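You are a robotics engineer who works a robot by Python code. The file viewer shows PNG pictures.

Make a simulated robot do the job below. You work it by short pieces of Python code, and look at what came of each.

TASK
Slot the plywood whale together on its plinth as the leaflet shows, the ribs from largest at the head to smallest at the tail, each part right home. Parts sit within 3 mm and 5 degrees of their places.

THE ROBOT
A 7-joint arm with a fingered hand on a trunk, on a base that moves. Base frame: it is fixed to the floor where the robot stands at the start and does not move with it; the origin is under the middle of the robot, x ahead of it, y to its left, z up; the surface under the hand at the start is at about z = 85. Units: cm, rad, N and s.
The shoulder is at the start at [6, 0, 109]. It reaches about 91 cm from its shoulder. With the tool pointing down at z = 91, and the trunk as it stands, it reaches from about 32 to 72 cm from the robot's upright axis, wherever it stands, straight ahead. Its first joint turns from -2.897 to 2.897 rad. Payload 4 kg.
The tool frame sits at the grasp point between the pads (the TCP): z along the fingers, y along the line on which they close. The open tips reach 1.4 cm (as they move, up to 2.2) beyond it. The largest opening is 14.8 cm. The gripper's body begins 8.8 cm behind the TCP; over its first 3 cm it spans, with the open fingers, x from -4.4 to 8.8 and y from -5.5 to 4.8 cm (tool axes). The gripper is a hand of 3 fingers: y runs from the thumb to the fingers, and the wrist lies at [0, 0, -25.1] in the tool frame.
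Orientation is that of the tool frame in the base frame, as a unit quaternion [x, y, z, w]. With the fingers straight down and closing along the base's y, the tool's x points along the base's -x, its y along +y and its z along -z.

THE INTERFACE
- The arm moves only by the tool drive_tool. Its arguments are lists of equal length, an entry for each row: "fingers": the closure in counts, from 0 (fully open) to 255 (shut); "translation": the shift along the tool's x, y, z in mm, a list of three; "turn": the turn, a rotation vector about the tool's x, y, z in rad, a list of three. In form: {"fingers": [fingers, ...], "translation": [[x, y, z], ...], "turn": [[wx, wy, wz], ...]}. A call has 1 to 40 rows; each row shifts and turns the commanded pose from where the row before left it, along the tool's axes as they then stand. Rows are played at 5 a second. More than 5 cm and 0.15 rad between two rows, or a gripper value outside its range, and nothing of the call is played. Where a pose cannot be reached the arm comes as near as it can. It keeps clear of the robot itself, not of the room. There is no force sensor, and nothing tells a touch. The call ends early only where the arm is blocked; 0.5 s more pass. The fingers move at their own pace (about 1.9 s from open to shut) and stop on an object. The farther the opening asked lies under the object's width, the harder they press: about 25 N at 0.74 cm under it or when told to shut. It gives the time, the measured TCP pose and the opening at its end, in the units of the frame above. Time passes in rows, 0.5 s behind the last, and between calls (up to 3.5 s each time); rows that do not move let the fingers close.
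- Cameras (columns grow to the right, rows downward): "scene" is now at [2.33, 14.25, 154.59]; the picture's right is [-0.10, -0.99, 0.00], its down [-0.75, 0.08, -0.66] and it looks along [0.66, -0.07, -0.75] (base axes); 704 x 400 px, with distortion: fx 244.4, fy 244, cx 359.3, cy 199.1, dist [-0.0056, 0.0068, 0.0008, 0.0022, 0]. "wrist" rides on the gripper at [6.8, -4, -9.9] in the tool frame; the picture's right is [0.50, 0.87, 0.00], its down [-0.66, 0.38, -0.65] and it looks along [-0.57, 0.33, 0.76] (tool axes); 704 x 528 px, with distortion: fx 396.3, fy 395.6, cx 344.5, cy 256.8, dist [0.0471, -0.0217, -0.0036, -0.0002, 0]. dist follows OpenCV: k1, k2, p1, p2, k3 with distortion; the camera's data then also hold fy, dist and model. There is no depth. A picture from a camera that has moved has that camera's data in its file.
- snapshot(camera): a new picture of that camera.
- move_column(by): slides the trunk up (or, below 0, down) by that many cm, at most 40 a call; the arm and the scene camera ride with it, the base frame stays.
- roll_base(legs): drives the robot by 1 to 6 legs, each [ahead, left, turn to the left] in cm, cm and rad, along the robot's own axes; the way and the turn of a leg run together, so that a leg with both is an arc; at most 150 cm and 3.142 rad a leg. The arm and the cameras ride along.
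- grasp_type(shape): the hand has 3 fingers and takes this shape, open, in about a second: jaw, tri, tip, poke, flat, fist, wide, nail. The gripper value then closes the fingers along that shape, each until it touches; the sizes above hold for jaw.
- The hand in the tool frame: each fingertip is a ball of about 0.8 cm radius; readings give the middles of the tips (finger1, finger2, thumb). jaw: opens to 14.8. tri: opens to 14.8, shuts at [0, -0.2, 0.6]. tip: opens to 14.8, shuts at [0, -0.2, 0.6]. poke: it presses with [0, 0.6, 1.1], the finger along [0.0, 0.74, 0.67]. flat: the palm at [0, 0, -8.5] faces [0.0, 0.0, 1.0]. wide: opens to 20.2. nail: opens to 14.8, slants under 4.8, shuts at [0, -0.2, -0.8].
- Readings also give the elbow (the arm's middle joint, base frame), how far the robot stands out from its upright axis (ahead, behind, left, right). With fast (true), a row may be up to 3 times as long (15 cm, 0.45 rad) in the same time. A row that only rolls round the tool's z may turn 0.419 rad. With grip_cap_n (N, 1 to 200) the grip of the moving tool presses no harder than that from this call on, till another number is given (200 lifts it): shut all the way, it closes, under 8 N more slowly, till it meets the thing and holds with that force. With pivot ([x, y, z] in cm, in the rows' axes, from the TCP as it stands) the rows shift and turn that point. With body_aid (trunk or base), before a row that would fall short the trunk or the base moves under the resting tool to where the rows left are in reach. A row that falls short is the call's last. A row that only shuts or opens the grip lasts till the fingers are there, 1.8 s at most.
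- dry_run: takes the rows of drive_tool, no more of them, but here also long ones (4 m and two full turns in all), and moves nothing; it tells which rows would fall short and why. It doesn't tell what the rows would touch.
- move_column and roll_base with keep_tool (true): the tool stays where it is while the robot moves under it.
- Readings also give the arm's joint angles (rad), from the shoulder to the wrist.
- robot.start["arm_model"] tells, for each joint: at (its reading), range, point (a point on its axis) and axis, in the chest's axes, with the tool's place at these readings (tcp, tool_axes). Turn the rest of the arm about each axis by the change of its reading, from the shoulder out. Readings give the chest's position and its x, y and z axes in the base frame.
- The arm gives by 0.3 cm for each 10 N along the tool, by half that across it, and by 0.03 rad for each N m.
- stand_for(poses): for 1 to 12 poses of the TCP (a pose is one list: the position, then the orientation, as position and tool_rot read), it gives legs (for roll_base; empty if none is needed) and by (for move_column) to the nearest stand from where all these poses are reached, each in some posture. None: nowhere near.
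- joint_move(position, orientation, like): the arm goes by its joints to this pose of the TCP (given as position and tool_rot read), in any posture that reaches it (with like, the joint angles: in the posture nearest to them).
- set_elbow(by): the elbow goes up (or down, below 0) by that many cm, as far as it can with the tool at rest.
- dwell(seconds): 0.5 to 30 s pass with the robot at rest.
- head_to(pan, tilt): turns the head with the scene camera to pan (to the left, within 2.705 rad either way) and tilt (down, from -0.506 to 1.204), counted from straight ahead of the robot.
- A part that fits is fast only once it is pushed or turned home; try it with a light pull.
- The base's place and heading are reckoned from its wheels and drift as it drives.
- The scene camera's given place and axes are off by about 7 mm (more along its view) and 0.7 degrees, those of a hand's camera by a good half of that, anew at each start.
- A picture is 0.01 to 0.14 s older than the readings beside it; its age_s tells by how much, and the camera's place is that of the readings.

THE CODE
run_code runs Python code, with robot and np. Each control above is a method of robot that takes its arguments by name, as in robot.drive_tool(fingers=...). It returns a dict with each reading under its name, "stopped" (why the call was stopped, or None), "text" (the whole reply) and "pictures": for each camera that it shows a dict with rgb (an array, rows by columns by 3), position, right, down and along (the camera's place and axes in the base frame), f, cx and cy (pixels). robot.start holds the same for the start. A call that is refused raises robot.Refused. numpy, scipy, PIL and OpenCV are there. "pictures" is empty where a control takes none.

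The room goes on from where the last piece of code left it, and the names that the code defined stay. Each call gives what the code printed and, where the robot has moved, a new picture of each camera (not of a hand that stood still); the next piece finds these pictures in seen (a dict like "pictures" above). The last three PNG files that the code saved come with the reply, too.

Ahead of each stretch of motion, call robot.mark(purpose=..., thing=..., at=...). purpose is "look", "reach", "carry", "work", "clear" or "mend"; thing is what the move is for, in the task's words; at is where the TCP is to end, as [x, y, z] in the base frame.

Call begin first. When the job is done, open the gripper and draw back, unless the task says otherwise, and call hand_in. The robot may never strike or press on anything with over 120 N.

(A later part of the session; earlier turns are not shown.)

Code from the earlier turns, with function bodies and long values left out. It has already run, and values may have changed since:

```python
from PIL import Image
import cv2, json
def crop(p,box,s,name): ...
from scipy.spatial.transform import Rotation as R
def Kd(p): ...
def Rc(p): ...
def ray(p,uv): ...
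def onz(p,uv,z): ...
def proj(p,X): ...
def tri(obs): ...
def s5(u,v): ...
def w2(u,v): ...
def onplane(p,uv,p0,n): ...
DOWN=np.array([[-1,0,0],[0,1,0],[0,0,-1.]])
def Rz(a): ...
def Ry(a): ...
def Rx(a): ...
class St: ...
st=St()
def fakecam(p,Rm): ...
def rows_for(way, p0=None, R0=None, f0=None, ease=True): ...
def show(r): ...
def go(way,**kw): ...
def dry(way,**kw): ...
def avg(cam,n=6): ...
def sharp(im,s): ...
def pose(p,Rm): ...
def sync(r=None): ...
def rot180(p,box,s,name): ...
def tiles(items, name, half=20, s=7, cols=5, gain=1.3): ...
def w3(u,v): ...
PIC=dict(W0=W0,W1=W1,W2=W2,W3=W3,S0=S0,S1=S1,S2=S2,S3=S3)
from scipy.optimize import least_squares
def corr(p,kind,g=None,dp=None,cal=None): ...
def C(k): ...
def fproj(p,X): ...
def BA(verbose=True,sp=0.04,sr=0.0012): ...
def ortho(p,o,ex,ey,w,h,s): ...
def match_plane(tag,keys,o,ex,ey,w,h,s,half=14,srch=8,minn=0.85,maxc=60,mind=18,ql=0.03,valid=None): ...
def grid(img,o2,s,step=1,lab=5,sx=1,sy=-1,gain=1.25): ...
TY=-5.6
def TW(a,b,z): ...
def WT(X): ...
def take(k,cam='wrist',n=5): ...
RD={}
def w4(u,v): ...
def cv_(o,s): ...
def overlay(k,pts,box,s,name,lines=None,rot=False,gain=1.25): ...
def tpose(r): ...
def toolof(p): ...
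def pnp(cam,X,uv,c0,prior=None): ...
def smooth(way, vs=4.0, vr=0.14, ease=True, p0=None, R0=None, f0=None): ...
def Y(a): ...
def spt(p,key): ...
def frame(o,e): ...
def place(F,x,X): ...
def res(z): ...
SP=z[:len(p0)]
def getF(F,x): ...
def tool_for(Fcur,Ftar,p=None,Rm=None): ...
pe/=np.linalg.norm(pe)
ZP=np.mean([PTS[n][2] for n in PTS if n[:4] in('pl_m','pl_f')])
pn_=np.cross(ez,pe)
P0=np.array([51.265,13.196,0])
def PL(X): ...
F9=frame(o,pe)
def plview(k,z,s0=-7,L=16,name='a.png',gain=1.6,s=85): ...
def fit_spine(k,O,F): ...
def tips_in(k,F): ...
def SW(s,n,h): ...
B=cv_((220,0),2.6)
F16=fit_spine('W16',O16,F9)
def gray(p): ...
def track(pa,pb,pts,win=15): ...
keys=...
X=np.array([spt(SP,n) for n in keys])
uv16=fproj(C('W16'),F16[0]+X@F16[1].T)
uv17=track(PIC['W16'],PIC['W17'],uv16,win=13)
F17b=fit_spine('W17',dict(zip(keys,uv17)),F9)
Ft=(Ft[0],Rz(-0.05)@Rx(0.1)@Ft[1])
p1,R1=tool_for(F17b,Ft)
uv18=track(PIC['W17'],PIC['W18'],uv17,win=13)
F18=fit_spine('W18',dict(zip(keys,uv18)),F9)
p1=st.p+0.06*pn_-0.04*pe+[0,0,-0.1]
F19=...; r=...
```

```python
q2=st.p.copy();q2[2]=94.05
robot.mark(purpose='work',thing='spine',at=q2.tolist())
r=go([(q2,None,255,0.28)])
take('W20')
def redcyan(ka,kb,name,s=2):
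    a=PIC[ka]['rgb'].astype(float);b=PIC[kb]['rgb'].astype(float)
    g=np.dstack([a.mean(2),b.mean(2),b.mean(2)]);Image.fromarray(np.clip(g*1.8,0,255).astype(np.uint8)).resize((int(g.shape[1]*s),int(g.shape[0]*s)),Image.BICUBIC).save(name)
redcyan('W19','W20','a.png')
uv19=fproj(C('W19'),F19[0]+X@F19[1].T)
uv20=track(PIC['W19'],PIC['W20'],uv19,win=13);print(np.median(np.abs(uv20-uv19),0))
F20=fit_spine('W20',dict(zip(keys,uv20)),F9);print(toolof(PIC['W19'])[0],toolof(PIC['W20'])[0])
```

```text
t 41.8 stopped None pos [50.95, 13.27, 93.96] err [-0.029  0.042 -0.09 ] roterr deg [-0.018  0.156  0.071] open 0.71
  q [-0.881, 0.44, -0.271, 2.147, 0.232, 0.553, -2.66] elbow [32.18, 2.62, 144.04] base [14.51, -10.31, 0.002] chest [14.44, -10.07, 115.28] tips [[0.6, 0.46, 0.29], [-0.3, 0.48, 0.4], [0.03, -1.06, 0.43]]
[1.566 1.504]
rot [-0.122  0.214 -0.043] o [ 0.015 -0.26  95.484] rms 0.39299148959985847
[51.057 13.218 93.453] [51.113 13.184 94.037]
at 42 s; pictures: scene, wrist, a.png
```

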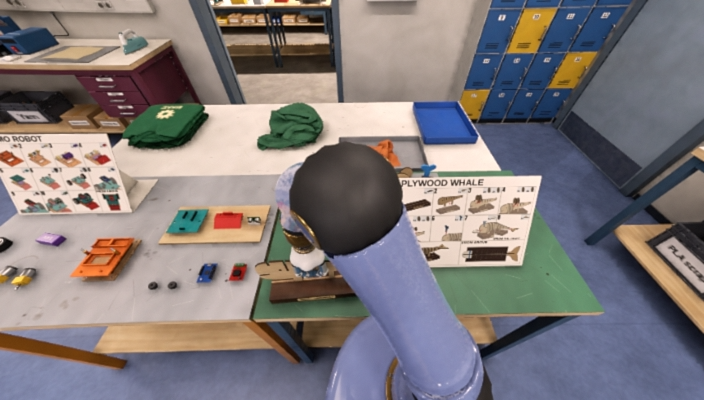

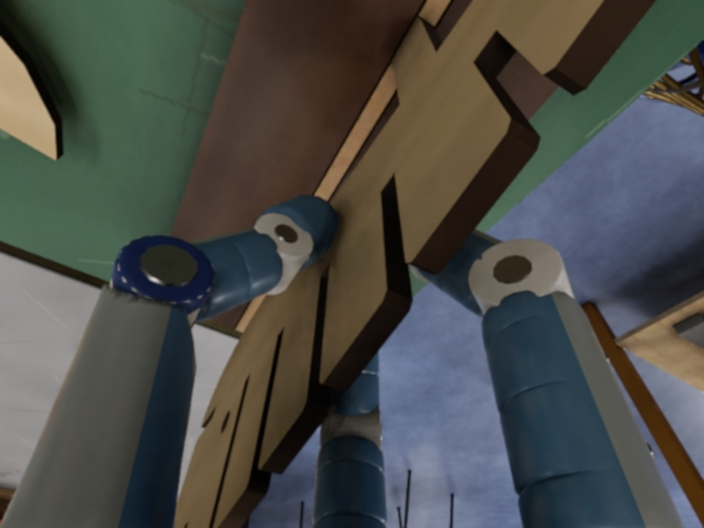

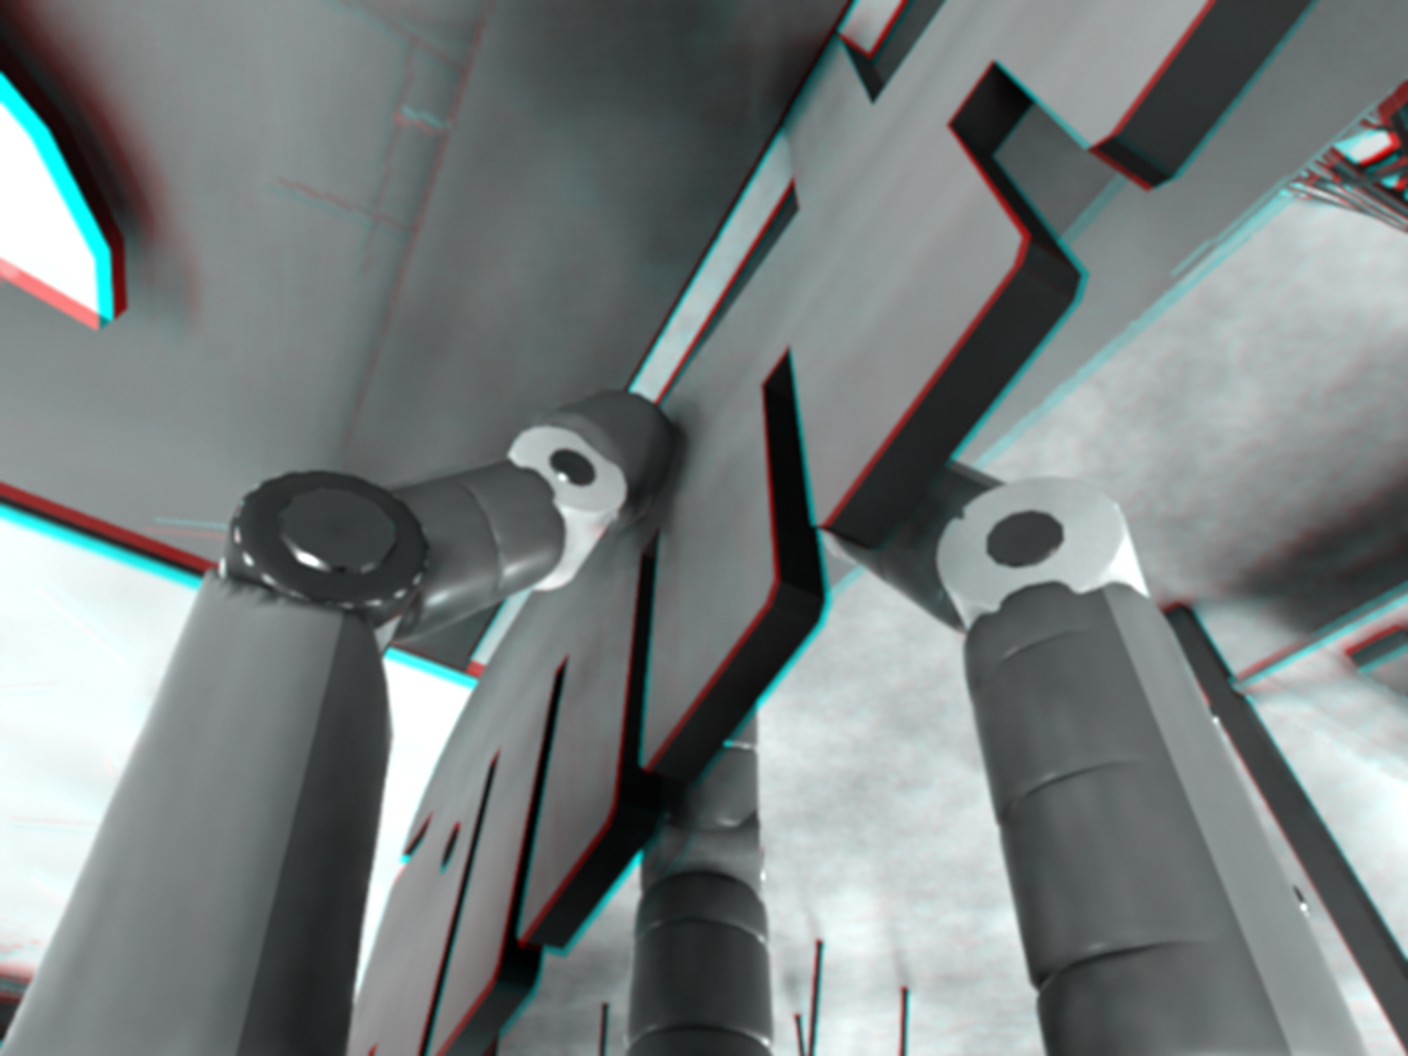

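```python
q3=st.p.copy();q3[2]=93.15
robot.mark(purpose='work',thing='spine',at=q3.tolist())
r=go([(q3,None,255,0.3)])
robot.mark(purpose='clear',thing='spine',at=(q3+[0,0,11]).tolist())
r=go([(q3+[0,0,0.2],None,225,1),(q3+[0,0,0.35],None,185,1),(q3+[0,0,3],None,160,2.7),(q3+[0,0,11],None,100,4)])
r=robot.dwell(seconds=0.5) if False else r
take('W21');take('W21');take('S21','scene')
print(ray(C('W21'),[(640,40)]),C('W21')['position'])
rot180(PIC['W21'],(0,0,704,400),2,'a.png')
for x,y,z in [(87,-21,95),(86,-21,95),(88,-10,92)]:
    rr=robot.stand_for(poses=[pose([x,y,z],Rz(-95)@DOWN)]); print((x,y,z),rr['text'].replace('\n',' '))
```

```text
t 42.7 stopped None pos [50.93, 13.34, 93.49] err [-0.049  0.112  0.34 ] roterr deg [0.142 0.152 0.156] open 0.71
  q [-0.873, 0.452, -0.262, 2.15, 0.237, 0.536, -2.667] elbow [32.72, 3.09, 144.11] base [14.51, -10.31, 0.002] chest [14.41, -10.08, 115.3] tips [[0.6, 0.46, 0.29], [-0.3, 0.48, 0.4], [0.03, -1.06, 0.43]]
t 44.2 stopped None pos [50.95, 13.12, 104.1] err [-0.029 -0.108 -0.05 ] roterr deg [0.144 0.153 0.073] open 5.36
  q [-0.916, 0.222, -0.3, 2.066, 0.098, 0.836, -2.541] elbow [28.06, -2.18, 147.33] base [14.51, -10.31, 0.002] chest [14.47, -10.05, 115.28] tips [[3.01, 1.75, 0.65], [-2.85, 1.72, 0.58], [-0.02, -3.56, 0.59]]
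[[-0.552 -0.07  -0.831]] [ 54.614   5.821 114.066]
(87, -21, 95) legs: None by: None
(86, -21, 95) legs: None by: None
(88, -10, 92) legs: None by: None
at 44 s; pictures: scene, wrist, a.png
```

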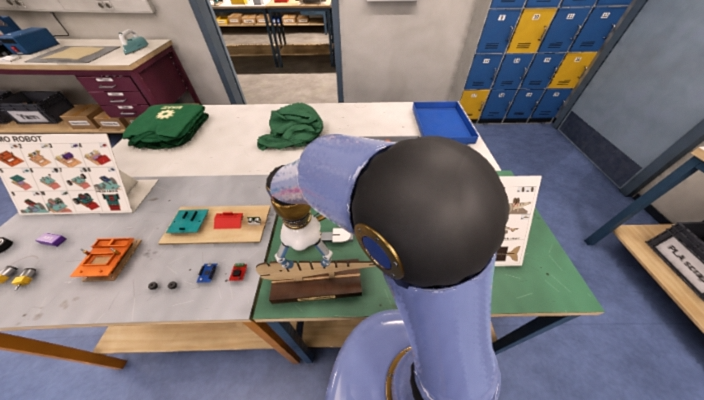

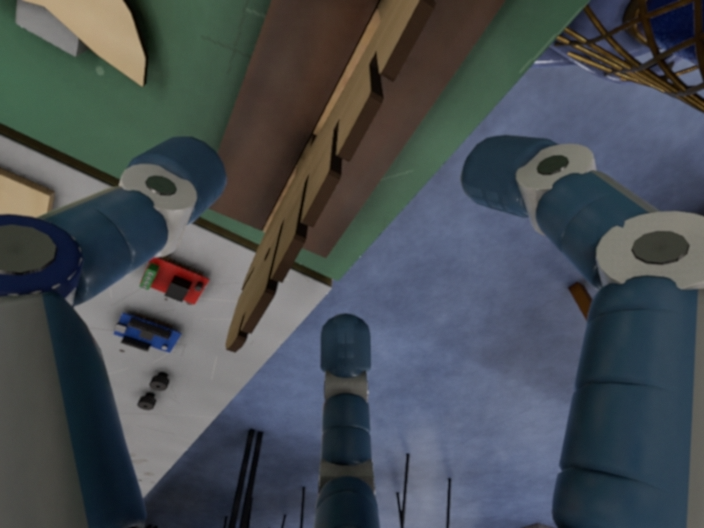

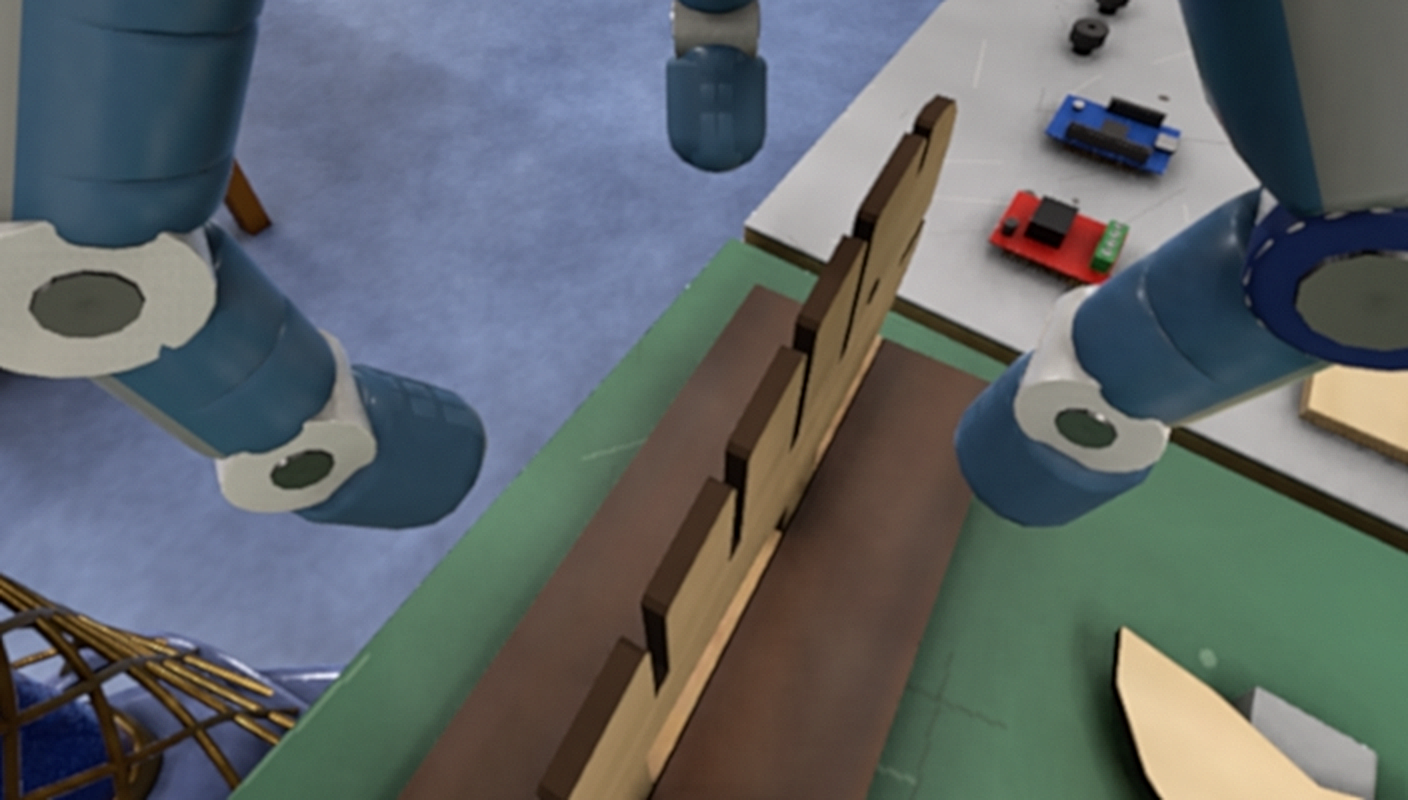

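```python
for k in range(70,150,8):
    rr=robot.stand_for(poses=[pose([26,-10-k,110],Rz(-180)@DOWN)]); print(k,rr['legs'],rr['by'])
for k in range(70,150,8):
    rr=robot.stand_for(poses=[pose([34,-10-k,110],Rz(-180)@DOWN)]); print(k,rr['legs'],rr['by'])
print(onz(C('S3'),[(604,312),(520,315),(256,318)],85.3))
print(onz(C('W21'),[(330,285),(480,150),(585,10)],85.3))
```

```text
70 [[-7.5, -22.5, 0.0]] 0.0
78 [[-7.5, -30.0, 0.0]] 0.0
86 [[-7.5, -37.5, 0.0]] 0.0
94 [[-7.5, -52.5, 0.0]] 0.0
102 [[-15.0, -60.0, 0.0]] 0.0
110 [[-7.5, -67.5, 0.0]] 0.0
118 [[-7.5, -75.0, 0.0]] 0.0
126 [[0.0, -82.5, 0.0]] 0.0
134 [[0.0, -90.0, 0.0]] 0.0
142 [[0.0, -97.5, 0.0]] 0.0
70 [[-7.5, -30.0, 0.0]] 0.0
78 [[-7.5, -37.5, 0.0]] 0.0
86 [[-7.5, -45.0, 0.0]] 0.0
94 [[-7.5, -52.5, 0.0]] 0.0
102 [[-7.5, -67.5, 0.0]] 0.0
110 [[-7.5, -67.5, 0.0]] 0.0
118 [[-7.5, -75.0, 0.0]] 0.0
126 [[0.0, -82.5, 0.0]] 0.0
134 [[0.0, -90.0, 0.0]] 0.0
142 [[0.0, -97.5, 0.0]] 0.0
[[ 32.978 -69.021  85.3  ]
 [ 34.782 -44.791  85.3  ]
 [ 42.544  30.409  85.3  ]]
[[43.161 32.553 85.3  ]
 [39.466 13.79  85.3  ]
 [39.891  3.818 85.3  ]]
at 44 s; pictures: scene, wrist
```

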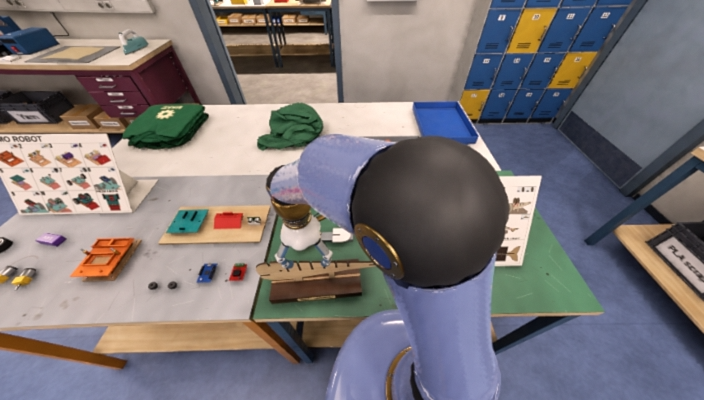

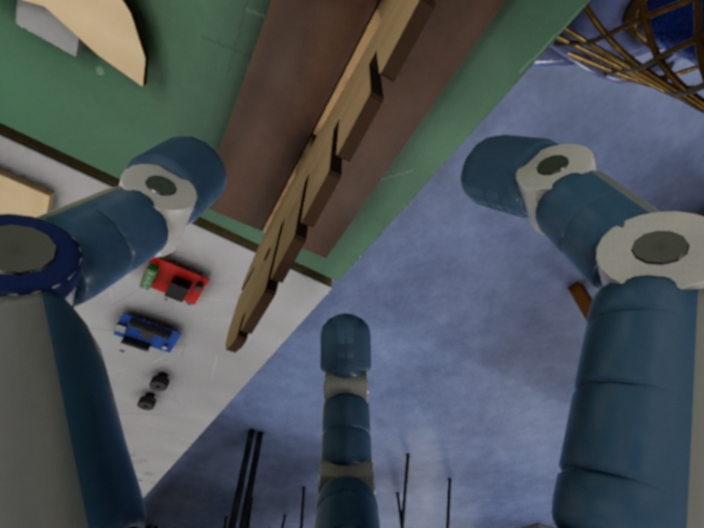

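```python
from scipy.ndimage import map_coordinates
def lin(p):
    if 'lin' not in p: p['lin']=(p['rgb'].astype(np.float32)/255)**2.2
    return p['lin']
def edge_meas(cam,X,T,rad,mask=None,minstr=0.02,pol=None):
    # returns target pixel, normal, weight for each sample
    L=lin(cam);u=fproj(cam,X);t=fproj(cam,X+0.01*T)-u;t/=np.linalg.norm(t,axis=1)[:,None]+1e-12;n=np.c_[-t[:,1],t[:,0]]
    d=np.arange(-rad-2,rad+2.01,0.25)
    prof=0
    for o in(-1,0,1):
        q=u[:,None,:]+d[None,:,None]*n[:,None,:]+o*t[:,None,:]
        prof=prof+np.stack([map_coordinates(L[...,c],[q[...,1],q[...,0]],order=1,mode='nearest') for c in range(3)],-1)/3
    g=prof[:,6:]-prof[:,:-6];m=(prof[:,6:]+prof[:,:-6]).mean(-1)/2;dd=d[3:-3]
    G=np.linalg.norm(g,axis=-1);Gn=G/np.sqrt(m+0.01)
    pk=np.zeros_like(G,bool);pk[:,1:-1]=(G[:,1:-1]>=G[:,:-2])&(G[:,1:-1]>G[:,2:])
    sc=Gn*pk*np.exp(-0.5*(dd/(0.7*rad))**2)
    if pol is not None: sc=sc*pol(g,n,u)
    i=sc.argmax(1).clip(1,len(dd)-2);k=np.arange(len(u))
    a,b,c=G[k,i-1],G[k,i],G[k,i+1];off=dd[i]+0.25*np.clip(0.5*(a-c)/(a-2*b+c-1e-9),-1,1)
    ok=(sc[k,i]>minstr)&(u[:,0]>3)&(u[:,0]<L.shape[1]-4)&(u[:,1]>3)&(u[:,1]<L.shape[0]-4)
    if mask is not None: ok&=~mask[u[:,1].round().astype(int).clip(0,L.shape[0]-1),u[:,0].round().astype(int).clip(0,L.shape[1]-1)]
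    return u+off[:,None]*n,n,ok
def fingermask(p,dil=9):
    a=cv2.GaussianBlur(p['rgb'],(0,0),1.5).astype(float);m=((a[...,2]>a[...,0]*1.35+4)&(a[...,2]>a[...,1]*1.03)).astype(np.uint8)
    return cv2.dilate(m,np.ones((dil,dil),np.uint8))>0
def efit(model,x0,cams,sig,rads=(6,4,2.5,2),masks=None,verbose=True,xp=None,extra=None):
    # model(x,k)->(X,T); cams: dict name->cam
    x=np.array(x0,float);xp=x.copy() if xp is None else np.array(xp,float);sig=np.array(sig,float)
    for rad in rads:
        M={k:edge_meas(c,*model(x,k),rad,None if masks is None else masks.get(k)) for k,c in cams.items()}
        def f(y):
            o=[(y-xp)/sig]
            for k,c in cams.items():
                q,n,ok=M[k];e=((fproj(c,model(y,k)[0])-q)*n).sum(1)[ok]/0.5
                o.append(np.sign(e)*np.sqrt(2*np.log1p(e*e/2)*1.0))
            if extra is not None: o.append(extra(y))
            return np.concatenate(o)
        s=least_squares(f,x,x_scale=np.minimum(sig,1),max_nfev=30);x=s.x
    sd=np.sqrt(np.diag(np.linalg.inv(s.jac.T@s.jac)))
    if verbose:
        for k,c in cams.items():
            q,n,ok=M[k];e=((fproj(c,model(x,k)[0])-q)*n).sum(1)[ok];print('  ',k,ok.sum(),'of',len(ok),'inl',(np.abs(e)<1).sum(),'med %.2f'%np.median(np.abs(e)) if ok.any() else '')
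    return x,sd,M
TH=0.57;SLW=0.64
def seg(a,b,n,m=0.08):
    a=np.array(a,float);b=np.array(b,float);u=np.linspace(m,1-m,n)[:,None];return a+(b-a)*u,np.tile((b-a)/np.linalg.norm(b-a),(n,1))
def cat(L): return np.vstack([l[0] for l in L]),np.vstack([l[1] for l in L])
def arc(w,h,dz,y,a0,a1,n):
    a=np.radians(np.linspace(a0,a1,n));X=np.c_[w*np.sin(a),np.full(n,y),dz+h*np.cos(a)];T=np.c_[w*np.cos(a),np.zeros(n),-h*np.sin(a)]
    return X,T/np.linalg.norm(T,axis=1)[:,None]
# rib frame: x across, y normal (camera side is -y), z up; origin at the slot's top, mid thickness
def rackF(a,b,z,lean=0,yaw=0,roll=0): return TW(a,b,z),Rz(TY-90+yaw)@Rx(lean)@Ry(roll)
def ribrack(x,k):
    a,b,z,w,h,dz,lean=x[:7];F=rackF(a,b,z,lean)
    X,T=cat([arc(w,h,dz,-TH/2,-112,112,60),seg((-SLW/2,-TH/2,0),(SLW/2,-TH/2,0),4,.25),seg((-SLW/2,-TH/2,0),(-SLW/2,-TH/2,-.4*h),5,.2),seg((SLW/2,-TH/2,0),(SLW/2,-TH/2,-.4*h),5,.2),arc(w,h,dz,TH/2,-25,25,8)])
    sh=x[7+3*KI[k]:10+3*KI[k]]
    return F[0]+sh+X@F[1].T,T@F[1].T
BA(False,sp=0.08)
RIB0={1:(11.2,-21.2,90.6,4.2,5.3),2:(18.6,-5.9,90.1,3.75,4.7),3:(11.2,-32.8,89.5,3.2,4.1),4:(18.6,-24.9,89,2.7,3.4),5:(11.2,-9.1,88.3,2.2,2.8),6:(18.6,-15.9,87.6,1.7,2.25)}
for k in('W3','W4','W5','W7'):
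    KI={k:0};L=[ribrack(np.r_[RIB0[i],0,0,0,0,0],k)[0] for i in RIB0]
    im=overlay(k,np.vstack(L)[::2],(300,0,704,330) if k!='W3' else (170,150,500,290),2.2 if k!='W3' else 2.7,None);im.save('/tmp/%s.png'%k)
ims=[Image.open('/tmp/%s.png'%k) for k in('W3','W4','W5','W7')]
o_=Image.new('RGB',(1790,1460));[o_.paste(im,((i%2)*895,(i//2)*730)) for i,im in enumerate(ims)];o_.save('a.png')
```

```text
W rot deg [0.301 0.097 0.376] +- [0.136 0.155 0.132] t [-0.115 -0.111 -0.331] +- [0.142 0.171 0.192]
S [0.878 0.309 0.629] [0.866 0.154 1.313] G {0: array([0.022, 0.005, 0.001])}
at 44 s; pictures: W5.png, W7.png, a.png
```

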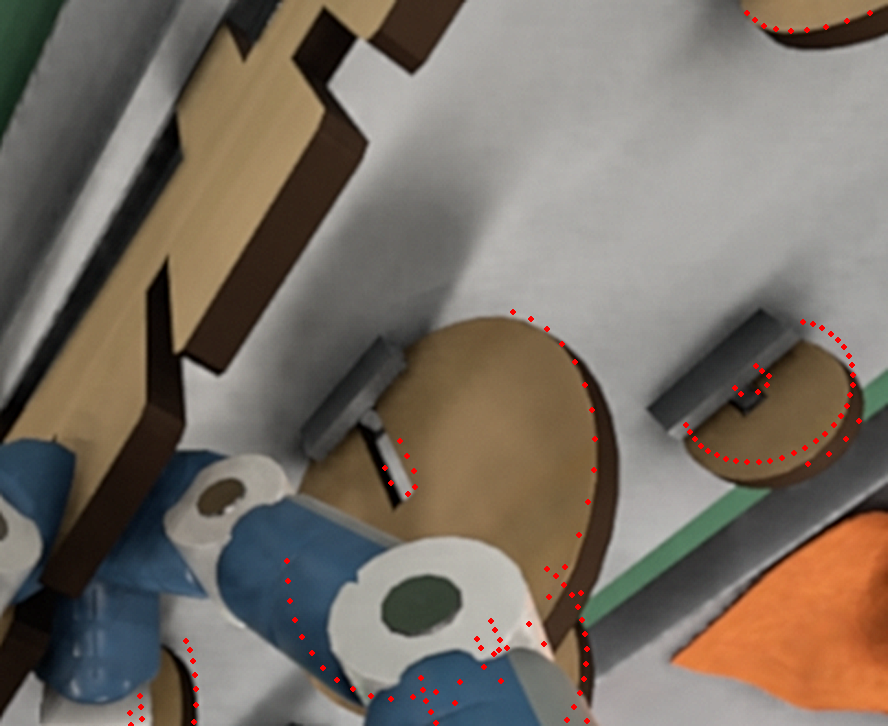

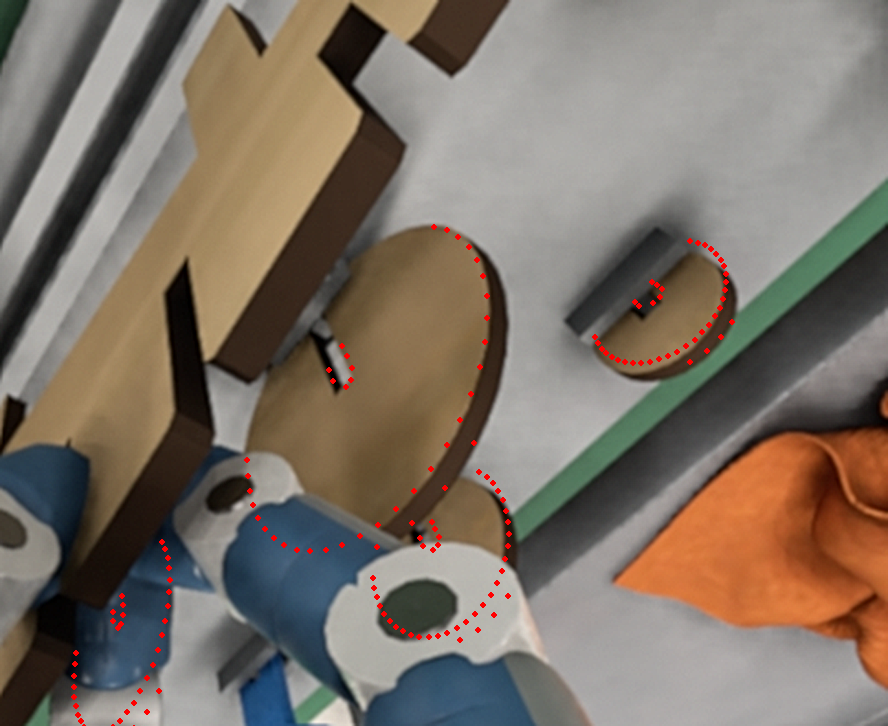

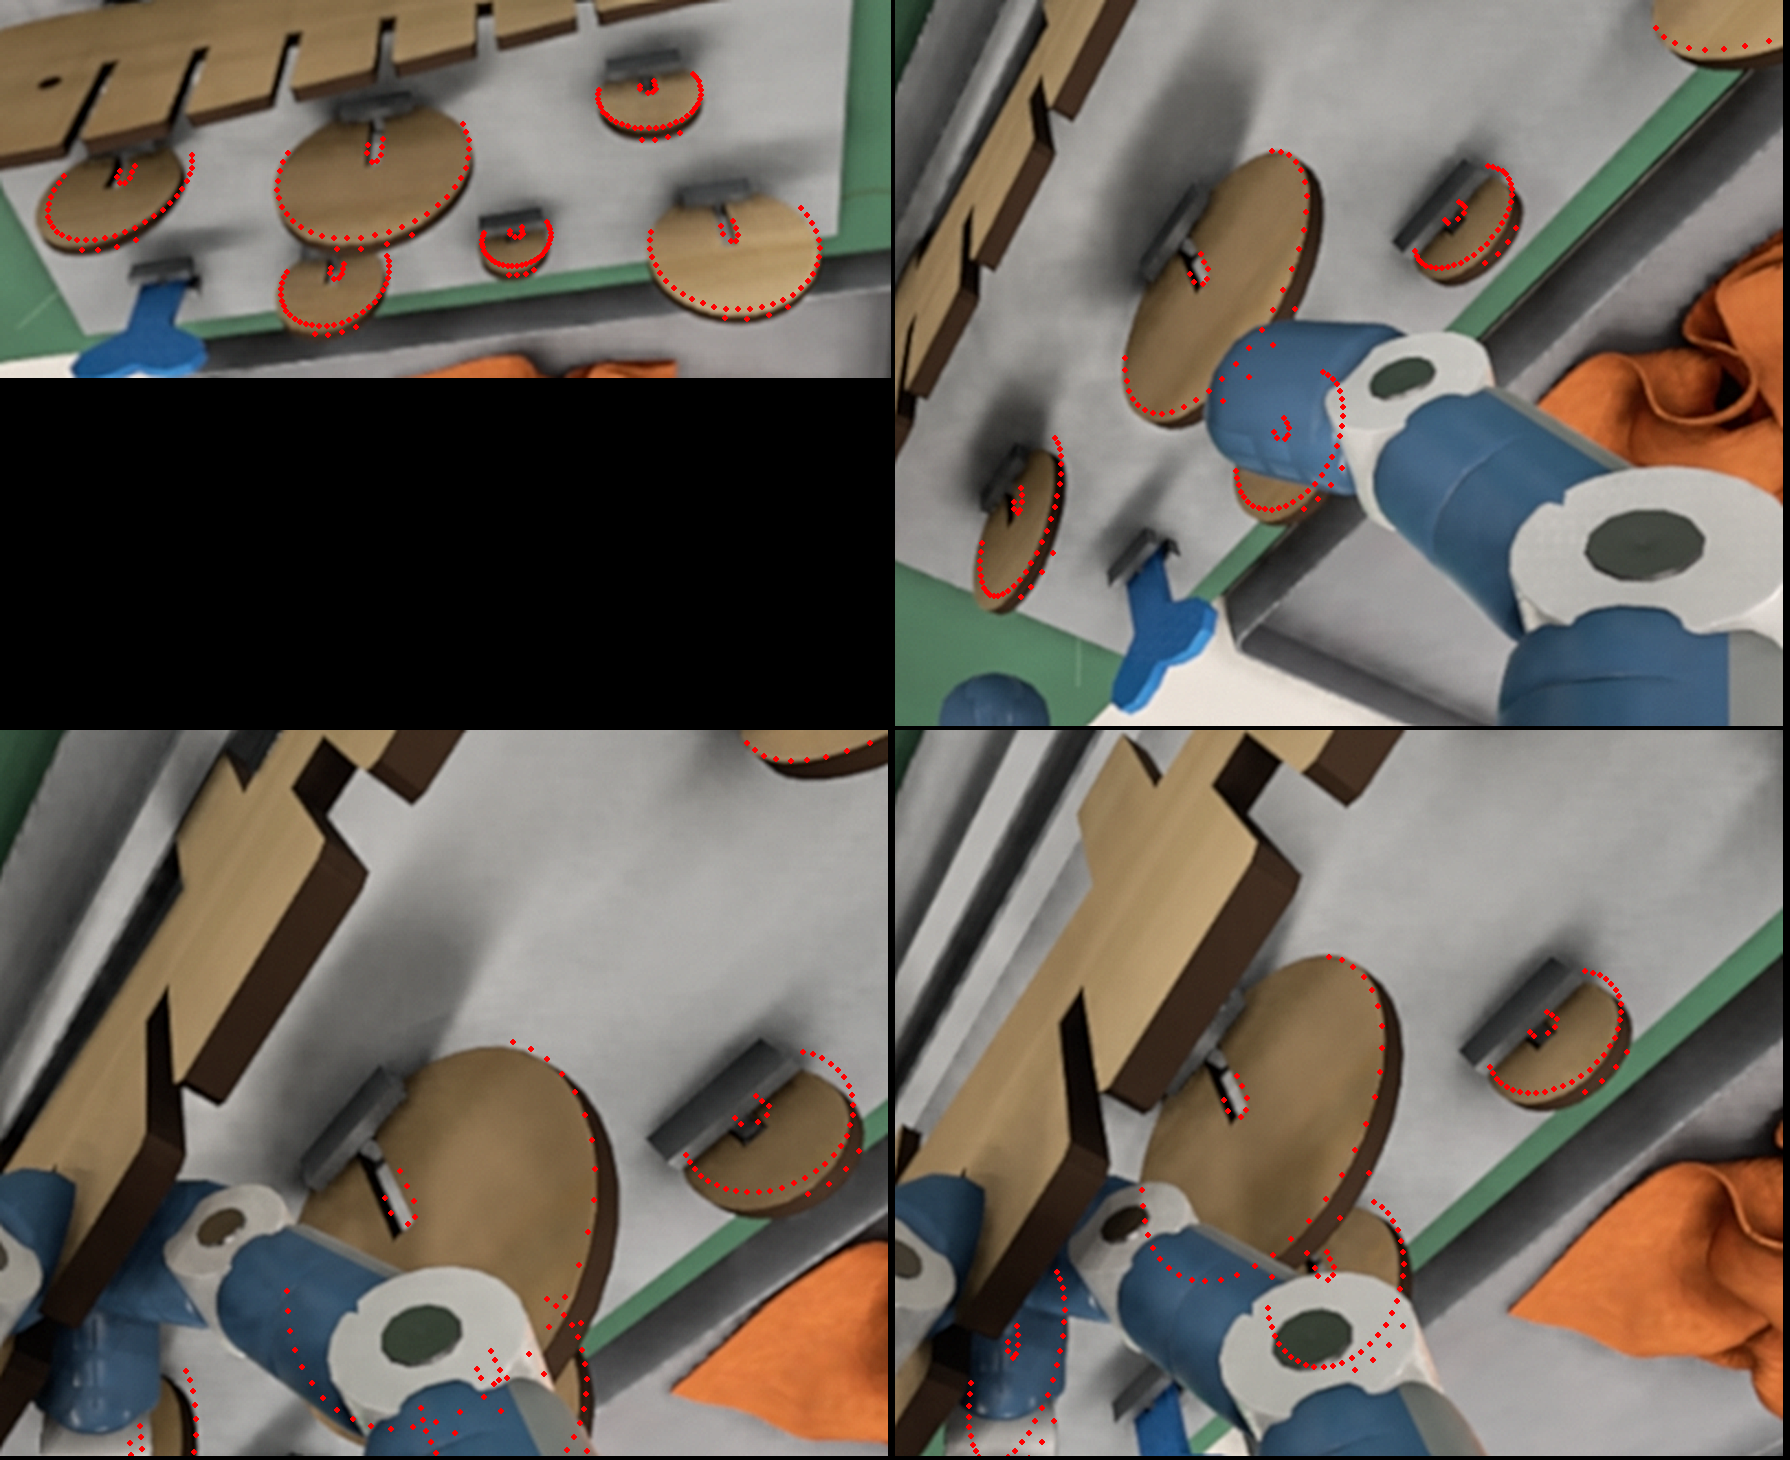

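```python
def efit(model,x0,cams,sig,rads=(6,4,2.5,2),masks=None,verbose=True,xp=None,extra=None,px=0.5):
    # model(x,k)->(X,T,D); D points to the tan side (or 0)
    x=np.array(x0,float);xp=x.copy() if xp is None else np.array(xp,float);sig=np.array(sig,float)
    for rad in rads:
        M={}
        for k,c in cams.items():
            X,T,D=model(x,k);dv=fproj(c,X+0.01*D)-fproj(c,X)
            def pol(g,n,u):
                s=np.sign((dv*n).sum(1))*(np.abs(D).sum(1)>0)
                return ((s[:,None]*(g[...,0]-0.9*g[...,2])>0.15*np.linalg.norm(g,axis=-1))|(s[:,None]==0))*1.0
            M[k]=edge_meas(c,X,T,rad,None if masks is None else masks.get(k),pol=pol,minstr=0.03)
        sc=max(px,rad/4)
        def f(y):
            o=[(y-xp)/sig]
            for k,c in cams.items():
                q,n,ok=M[k];e=((fproj(c,model(y,k)[0])-q)*n).sum(1)[ok]/sc
                o.append(np.sign(e)*np.sqrt(2*np.log1p(e*e/2)))
            if extra is not None: o.append(extra(y))
            return np.concatenate(o)
        s=least_squares(f,x,x_scale=np.minimum(sig,1),max_nfev=25);x=s.x
    sd=np.sqrt(np.diag(np.linalg.inv(s.jac.T@s.jac)))
    if verbose:
        for k,c in cams.items():
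            q,n,ok=M[k];e=((fproj(c,model(x,k)[0])-q)*n).sum(1)[ok];print('  ',k,ok.sum(),'of',len(ok),'inl',(np.abs(e)<1).sum(),'med %.2f'%np.median(np.abs(e)) if ok.any() else '')
    return x,sd,M
def seg(a,b,n,m=0.08,D=(0,0,0)):
    a=np.array(a,float);b=np.array(b,float);u=np.linspace(m,1-m,n)[:,None];return a+(b-a)*u,np.tile((b-a)/np.linalg.norm(b-a),(n,1)),np.tile(np.array(D,float),(n,1))
def cat(L): return tuple(np.vstack([l[i] for l in L]) for i in range(3))
def arc(w,h,dz,y,a0,a1,n,tan=True):
    a=np.radians(np.linspace(a0,a1,n));X=np.c_[w*np.sin(a),np.full(n,y),dz+h*np.cos(a)];T=np.c_[w*np.cos(a),np.zeros(n),-h*np.sin(a)]
    return X,T/np.linalg.norm(T,axis=1)[:,None],-np.c_[np.sin(a),np.zeros(n),np.cos(a)]*tan
def xf(F,m,sh=0): return F[0]+sh+m[0]@F[1].T,m[1]@F[1].T,m[2]@F[1].T
def ribedges(w,h,dz,amax=105,sl=.3,n=50):
    return cat([arc(w,h,dz,-TH/2,-amax,amax,n),seg((-SLW/2,-TH/2,0),(SLW/2,-TH/2,0),4,.25,(0,0,1)),seg((-SLW/2,-TH/2,0),(-SLW/2,-TH/2,-sl*h),5,.2,(-1,0,0)),seg((SLW/2,-TH/2,0),(SLW/2,-TH/2,-sl*h),5,.2,(1,0,0)),arc(w,h,dz,TH/2,-25,25,8,False)])
KS=['W3','W4','W5','W7'];VIS={'W3':[1,2,3,4,5,6],'W4':[1,2,3,6],'W5':[1,5,6],'W7':[1,6]}
def allribs(x,k):
    j=KS.index(k);sh=x[38+3*j:41+3*j]
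    return cat([xf(rackF(*x[6*i-6:6*i-3],0,x[36]),ribedges(*x[6*i-3:6*i]),sh) for i in VIS[k]])
RIB0={1:(11.2,-21.4,90.6,4.2,5.3,0),2:(18.7,-6.0,90.2,3.75,4.7,0),3:(11.3,-33.2,89.5,3.2,4.1,0),4:(18.7,-25.1,89,2.7,3.4,0),5:(11.3,-9.2,88.3,2.2,2.8,0),6:(18.7,-16.2,87.8,1.7,2.25,0)}
x0=np.r_[np.concatenate([RIB0[i] for i in range(1,7)]),0,0,np.zeros(12)]
sig=np.r_[[.4,.5,.5,.3,.3,.3]*6,1,1,[.08]*12]
def ex(x):
    a=x[0:36:6];b=x[1:36:6];bot=x[2:36:6]+x[5:36:6]-x[4:36:6];ar=a+np.radians(x[36])*b-np.array([0,1,0,1,0,1])*(7.5+x[37])
    return np.r_[(ar-ar.mean())/0.05,(bot-bot.mean())/0.05,(x[5:36:6]-x[5:36:6].mean())/0.08]
xr,sd,M=efit(allribs,x0,{k:C(k) for k in KS},sig,rads=(7,5,3,2),masks={k:fingermask(PIC[k]) for k in KS},extra=ex)
print(xr[:36].reshape(6,6),'\n',sd[:36].reshape(6,6),xr[36:38],xr[38:].reshape(4,3))
ims=[overlay(k,allribs(xr,k)[0][::2],(300,0,704,330) if k!='W3' else (170,150,500,290),2.2 if k!='W3' else 2.7,None) for k in KS]
o_=Image.new('RGB',(1790,1460));[o_.paste(im,((i%2)*895,(i//2)*730)) for i,im in enumerate(ims)];o_.save('a.png')
```

```text
W3 387 of 432 inl 374 med 0.15
   W4 176 of 288 inl 174 med 0.17
   W5 103 of 216 inl 103 med 0.22
   W7 102 of 144 inl 99 med 0.19
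[[ 10.888 -21.165  91.207   4.242   5.323   0.034]
 [ 18.352  -6.122  90.564   3.744   4.688   0.03 ]
 [ 10.958 -33.113  90.091   3.197   4.082  -0.056]
 [ 18.407 -25.104  89.415   2.677   3.483  -0.004]
 [ 10.929  -9.159  88.705   2.181   2.763   0.014]
 [ 18.396 -16.115  88.237   1.676   2.212  -0.08 ]] 
 [[0.059 0.046 0.09  0.016 0.038 0.036]
 [0.089 0.049 0.108 0.016 0.038 0.05 ]
 [0.064 0.076 0.106 0.02  0.047 0.055]
 [0.094 0.057 0.118 0.019 0.049 0.061]
 [0.073 0.045 0.121 0.013 0.044 0.055]
 [0.08  0.04  0.098 0.01  0.031 0.031]] [ 0.135 -0.027] [[-0.003  0.011  0.077]
 [ 0.033  0.012  0.063]
 [-0.065 -0.053 -0.001]
 [-0.042  0.046 -0.067]]
at 44 s; pictures: a.png
```

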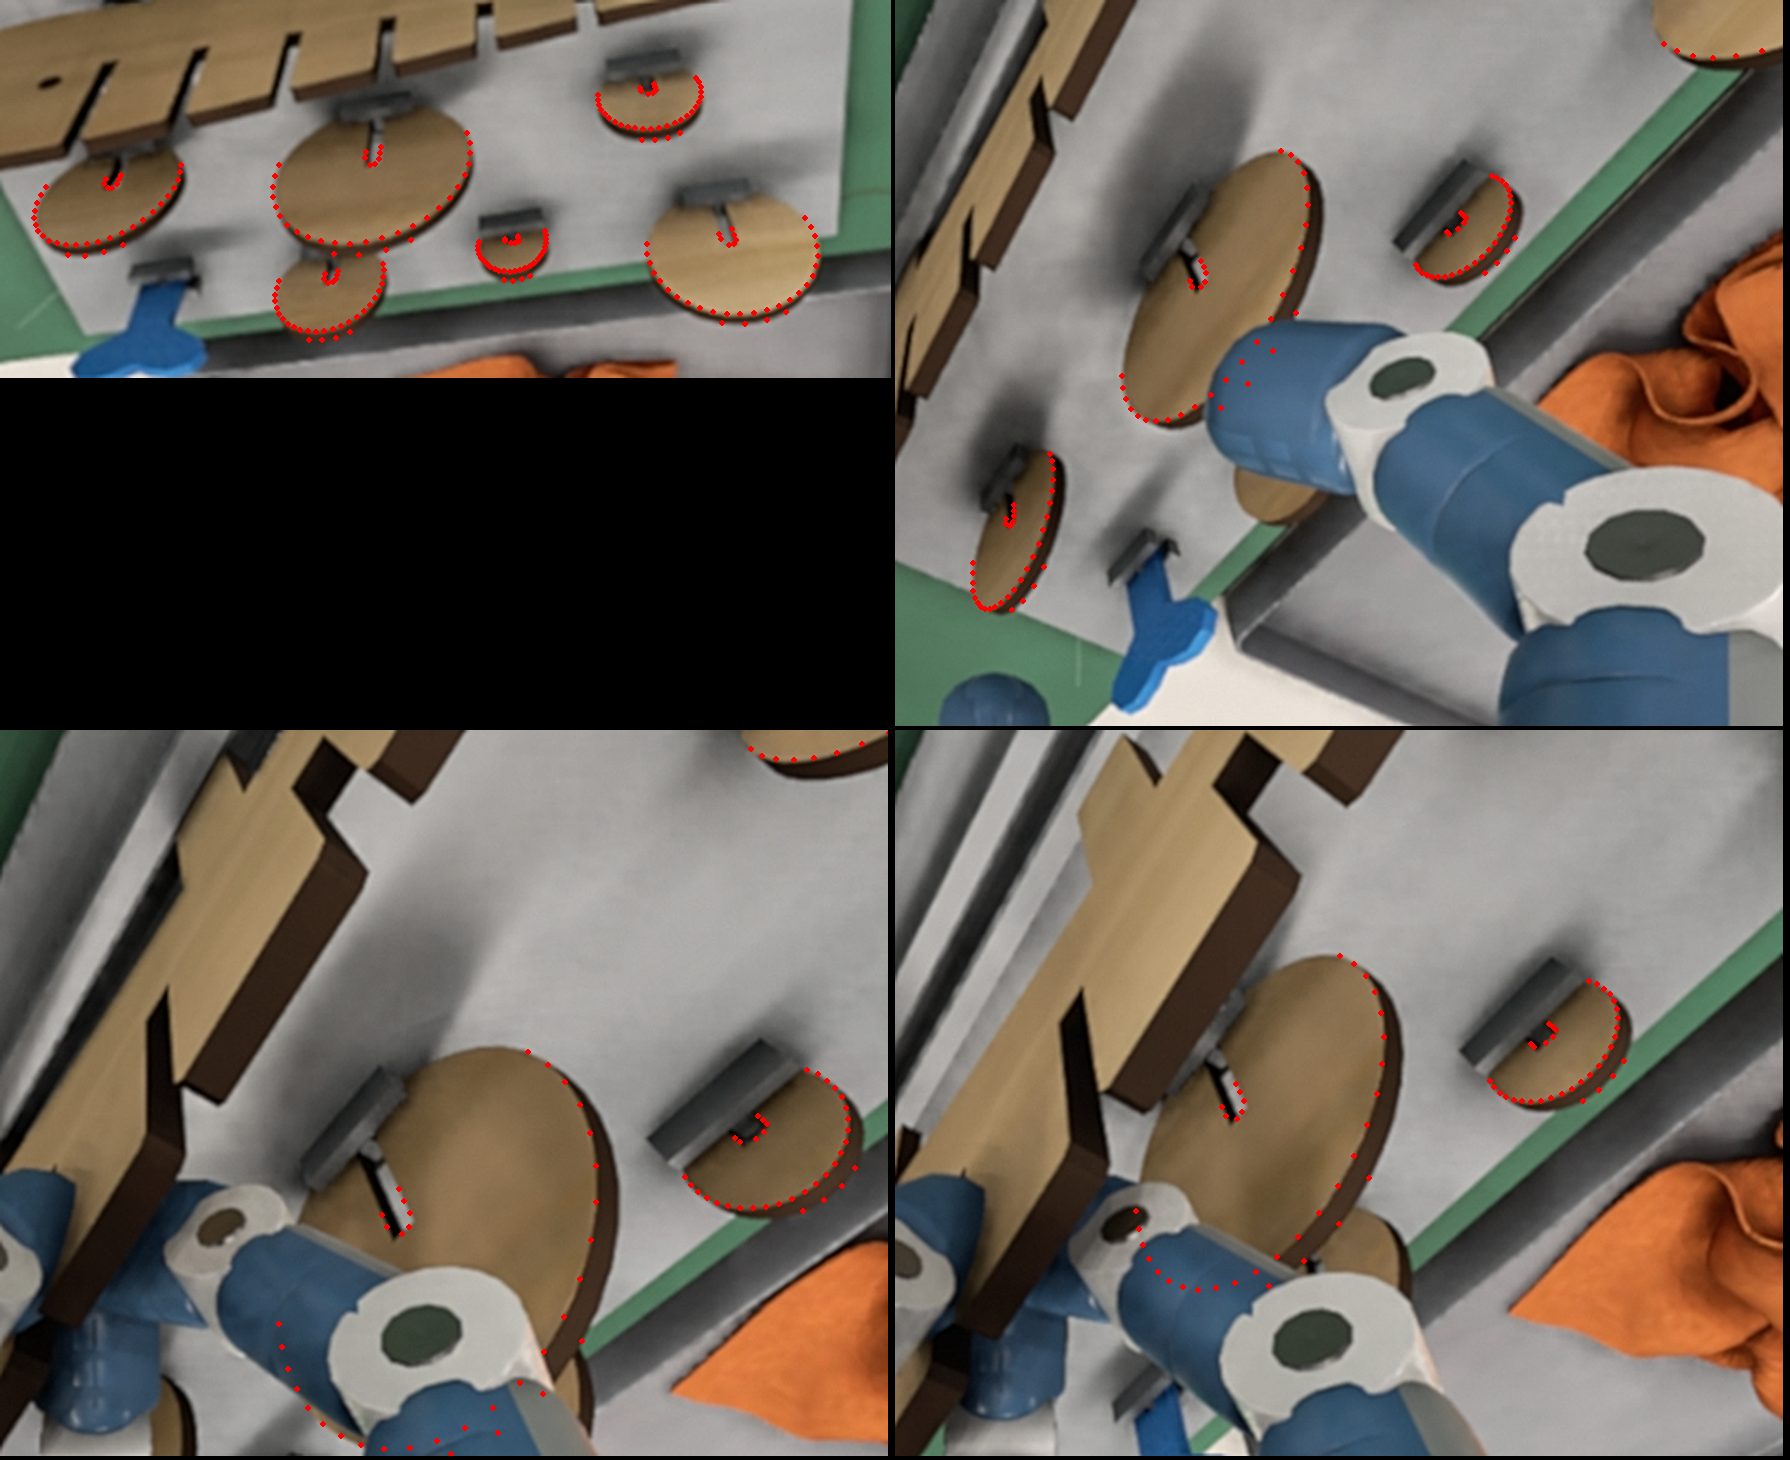

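```python
RIB={i:dict(a=(10.92 if i%2 else 18.39),b=xr[6*i-5],z=85.93+h,w=xr[6*i-3],h=h) for i,h in zip(range(1,7),(5.31,4.69,4.07,3.45,2.82,2.21))}
AM=robot.start['arm_model'];AP=np.array(AM['point']);AX=np.array(AM['axis']);AX/=np.linalg.norm(AX,axis=1)[:,None];AQ=np.array(AM['at']);AR=np.array(AM['range'])
def fk(q,chest=None):
    chest=np.array(st.last['chest position']) if chest is None else np.array(chest)
    Rm=np.eye(3);t=np.zeros(3);pts=[]
    for i in range(7):
        pts.append(Rm@AP[i]+t+chest)
        Q=R.from_rotvec(AX[i]*(q[i]-AQ[i])).as_matrix();t=t+Rm@(AP[i]-Q@AP[i]);Rm=Rm@Q
    return np.array(pts),Rm@np.array(AM['tcp'])+t+chest,Rm@np.array(AM['tool_axes']).T
for k in('W4','W5','W21'):
    pts,tcp,Rm=fk(RD[k]['joint angles'],RD[k]['chest position']);print(tcp-RD[k]['position'],pts[3]-RD[k]['elbow'],pts[5])
ims=[]
for k,box in(('S4',(350,60,490,220)),('S7',(350,80,490,240))):
    pts,tcp,Rm=fk(RD[k]['joint angles'],RD[k]['chest position']);c=C(k)
    L=[np.array([pts[1],pts[3],pts[5],tcp])];P_=[]
    for u in np.linspace(0,1,9):
        m=pts[3]+(pts[5]-pts[3])*u;w=np.cross(pts[5]-pts[3],m-c['position']);w/=np.linalg.norm(w)
        P_+= [m+w*s_ for s_ in(-5,-4,-3,3,4,5)]
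    ims.append(np.array(overlay(k,P_,box,5,None,lines=L)))
Image.fromarray(np.hstack(ims)).save('a.png')
```

```text
[ 0.093 -0.029  0.125] [-0.186 -0.38  -0.031] [ 79.225 -20.63  133.125]
[ 0.047 -0.042  0.058] [-0.006 -0.595  0.024] [ 79.107 -20.575 121.797]
[0.042 0.087 0.006] [-0.141  0.046  0.035] [ 50.497  12.627 129.154]
at 44 s; pictures: a.png
```

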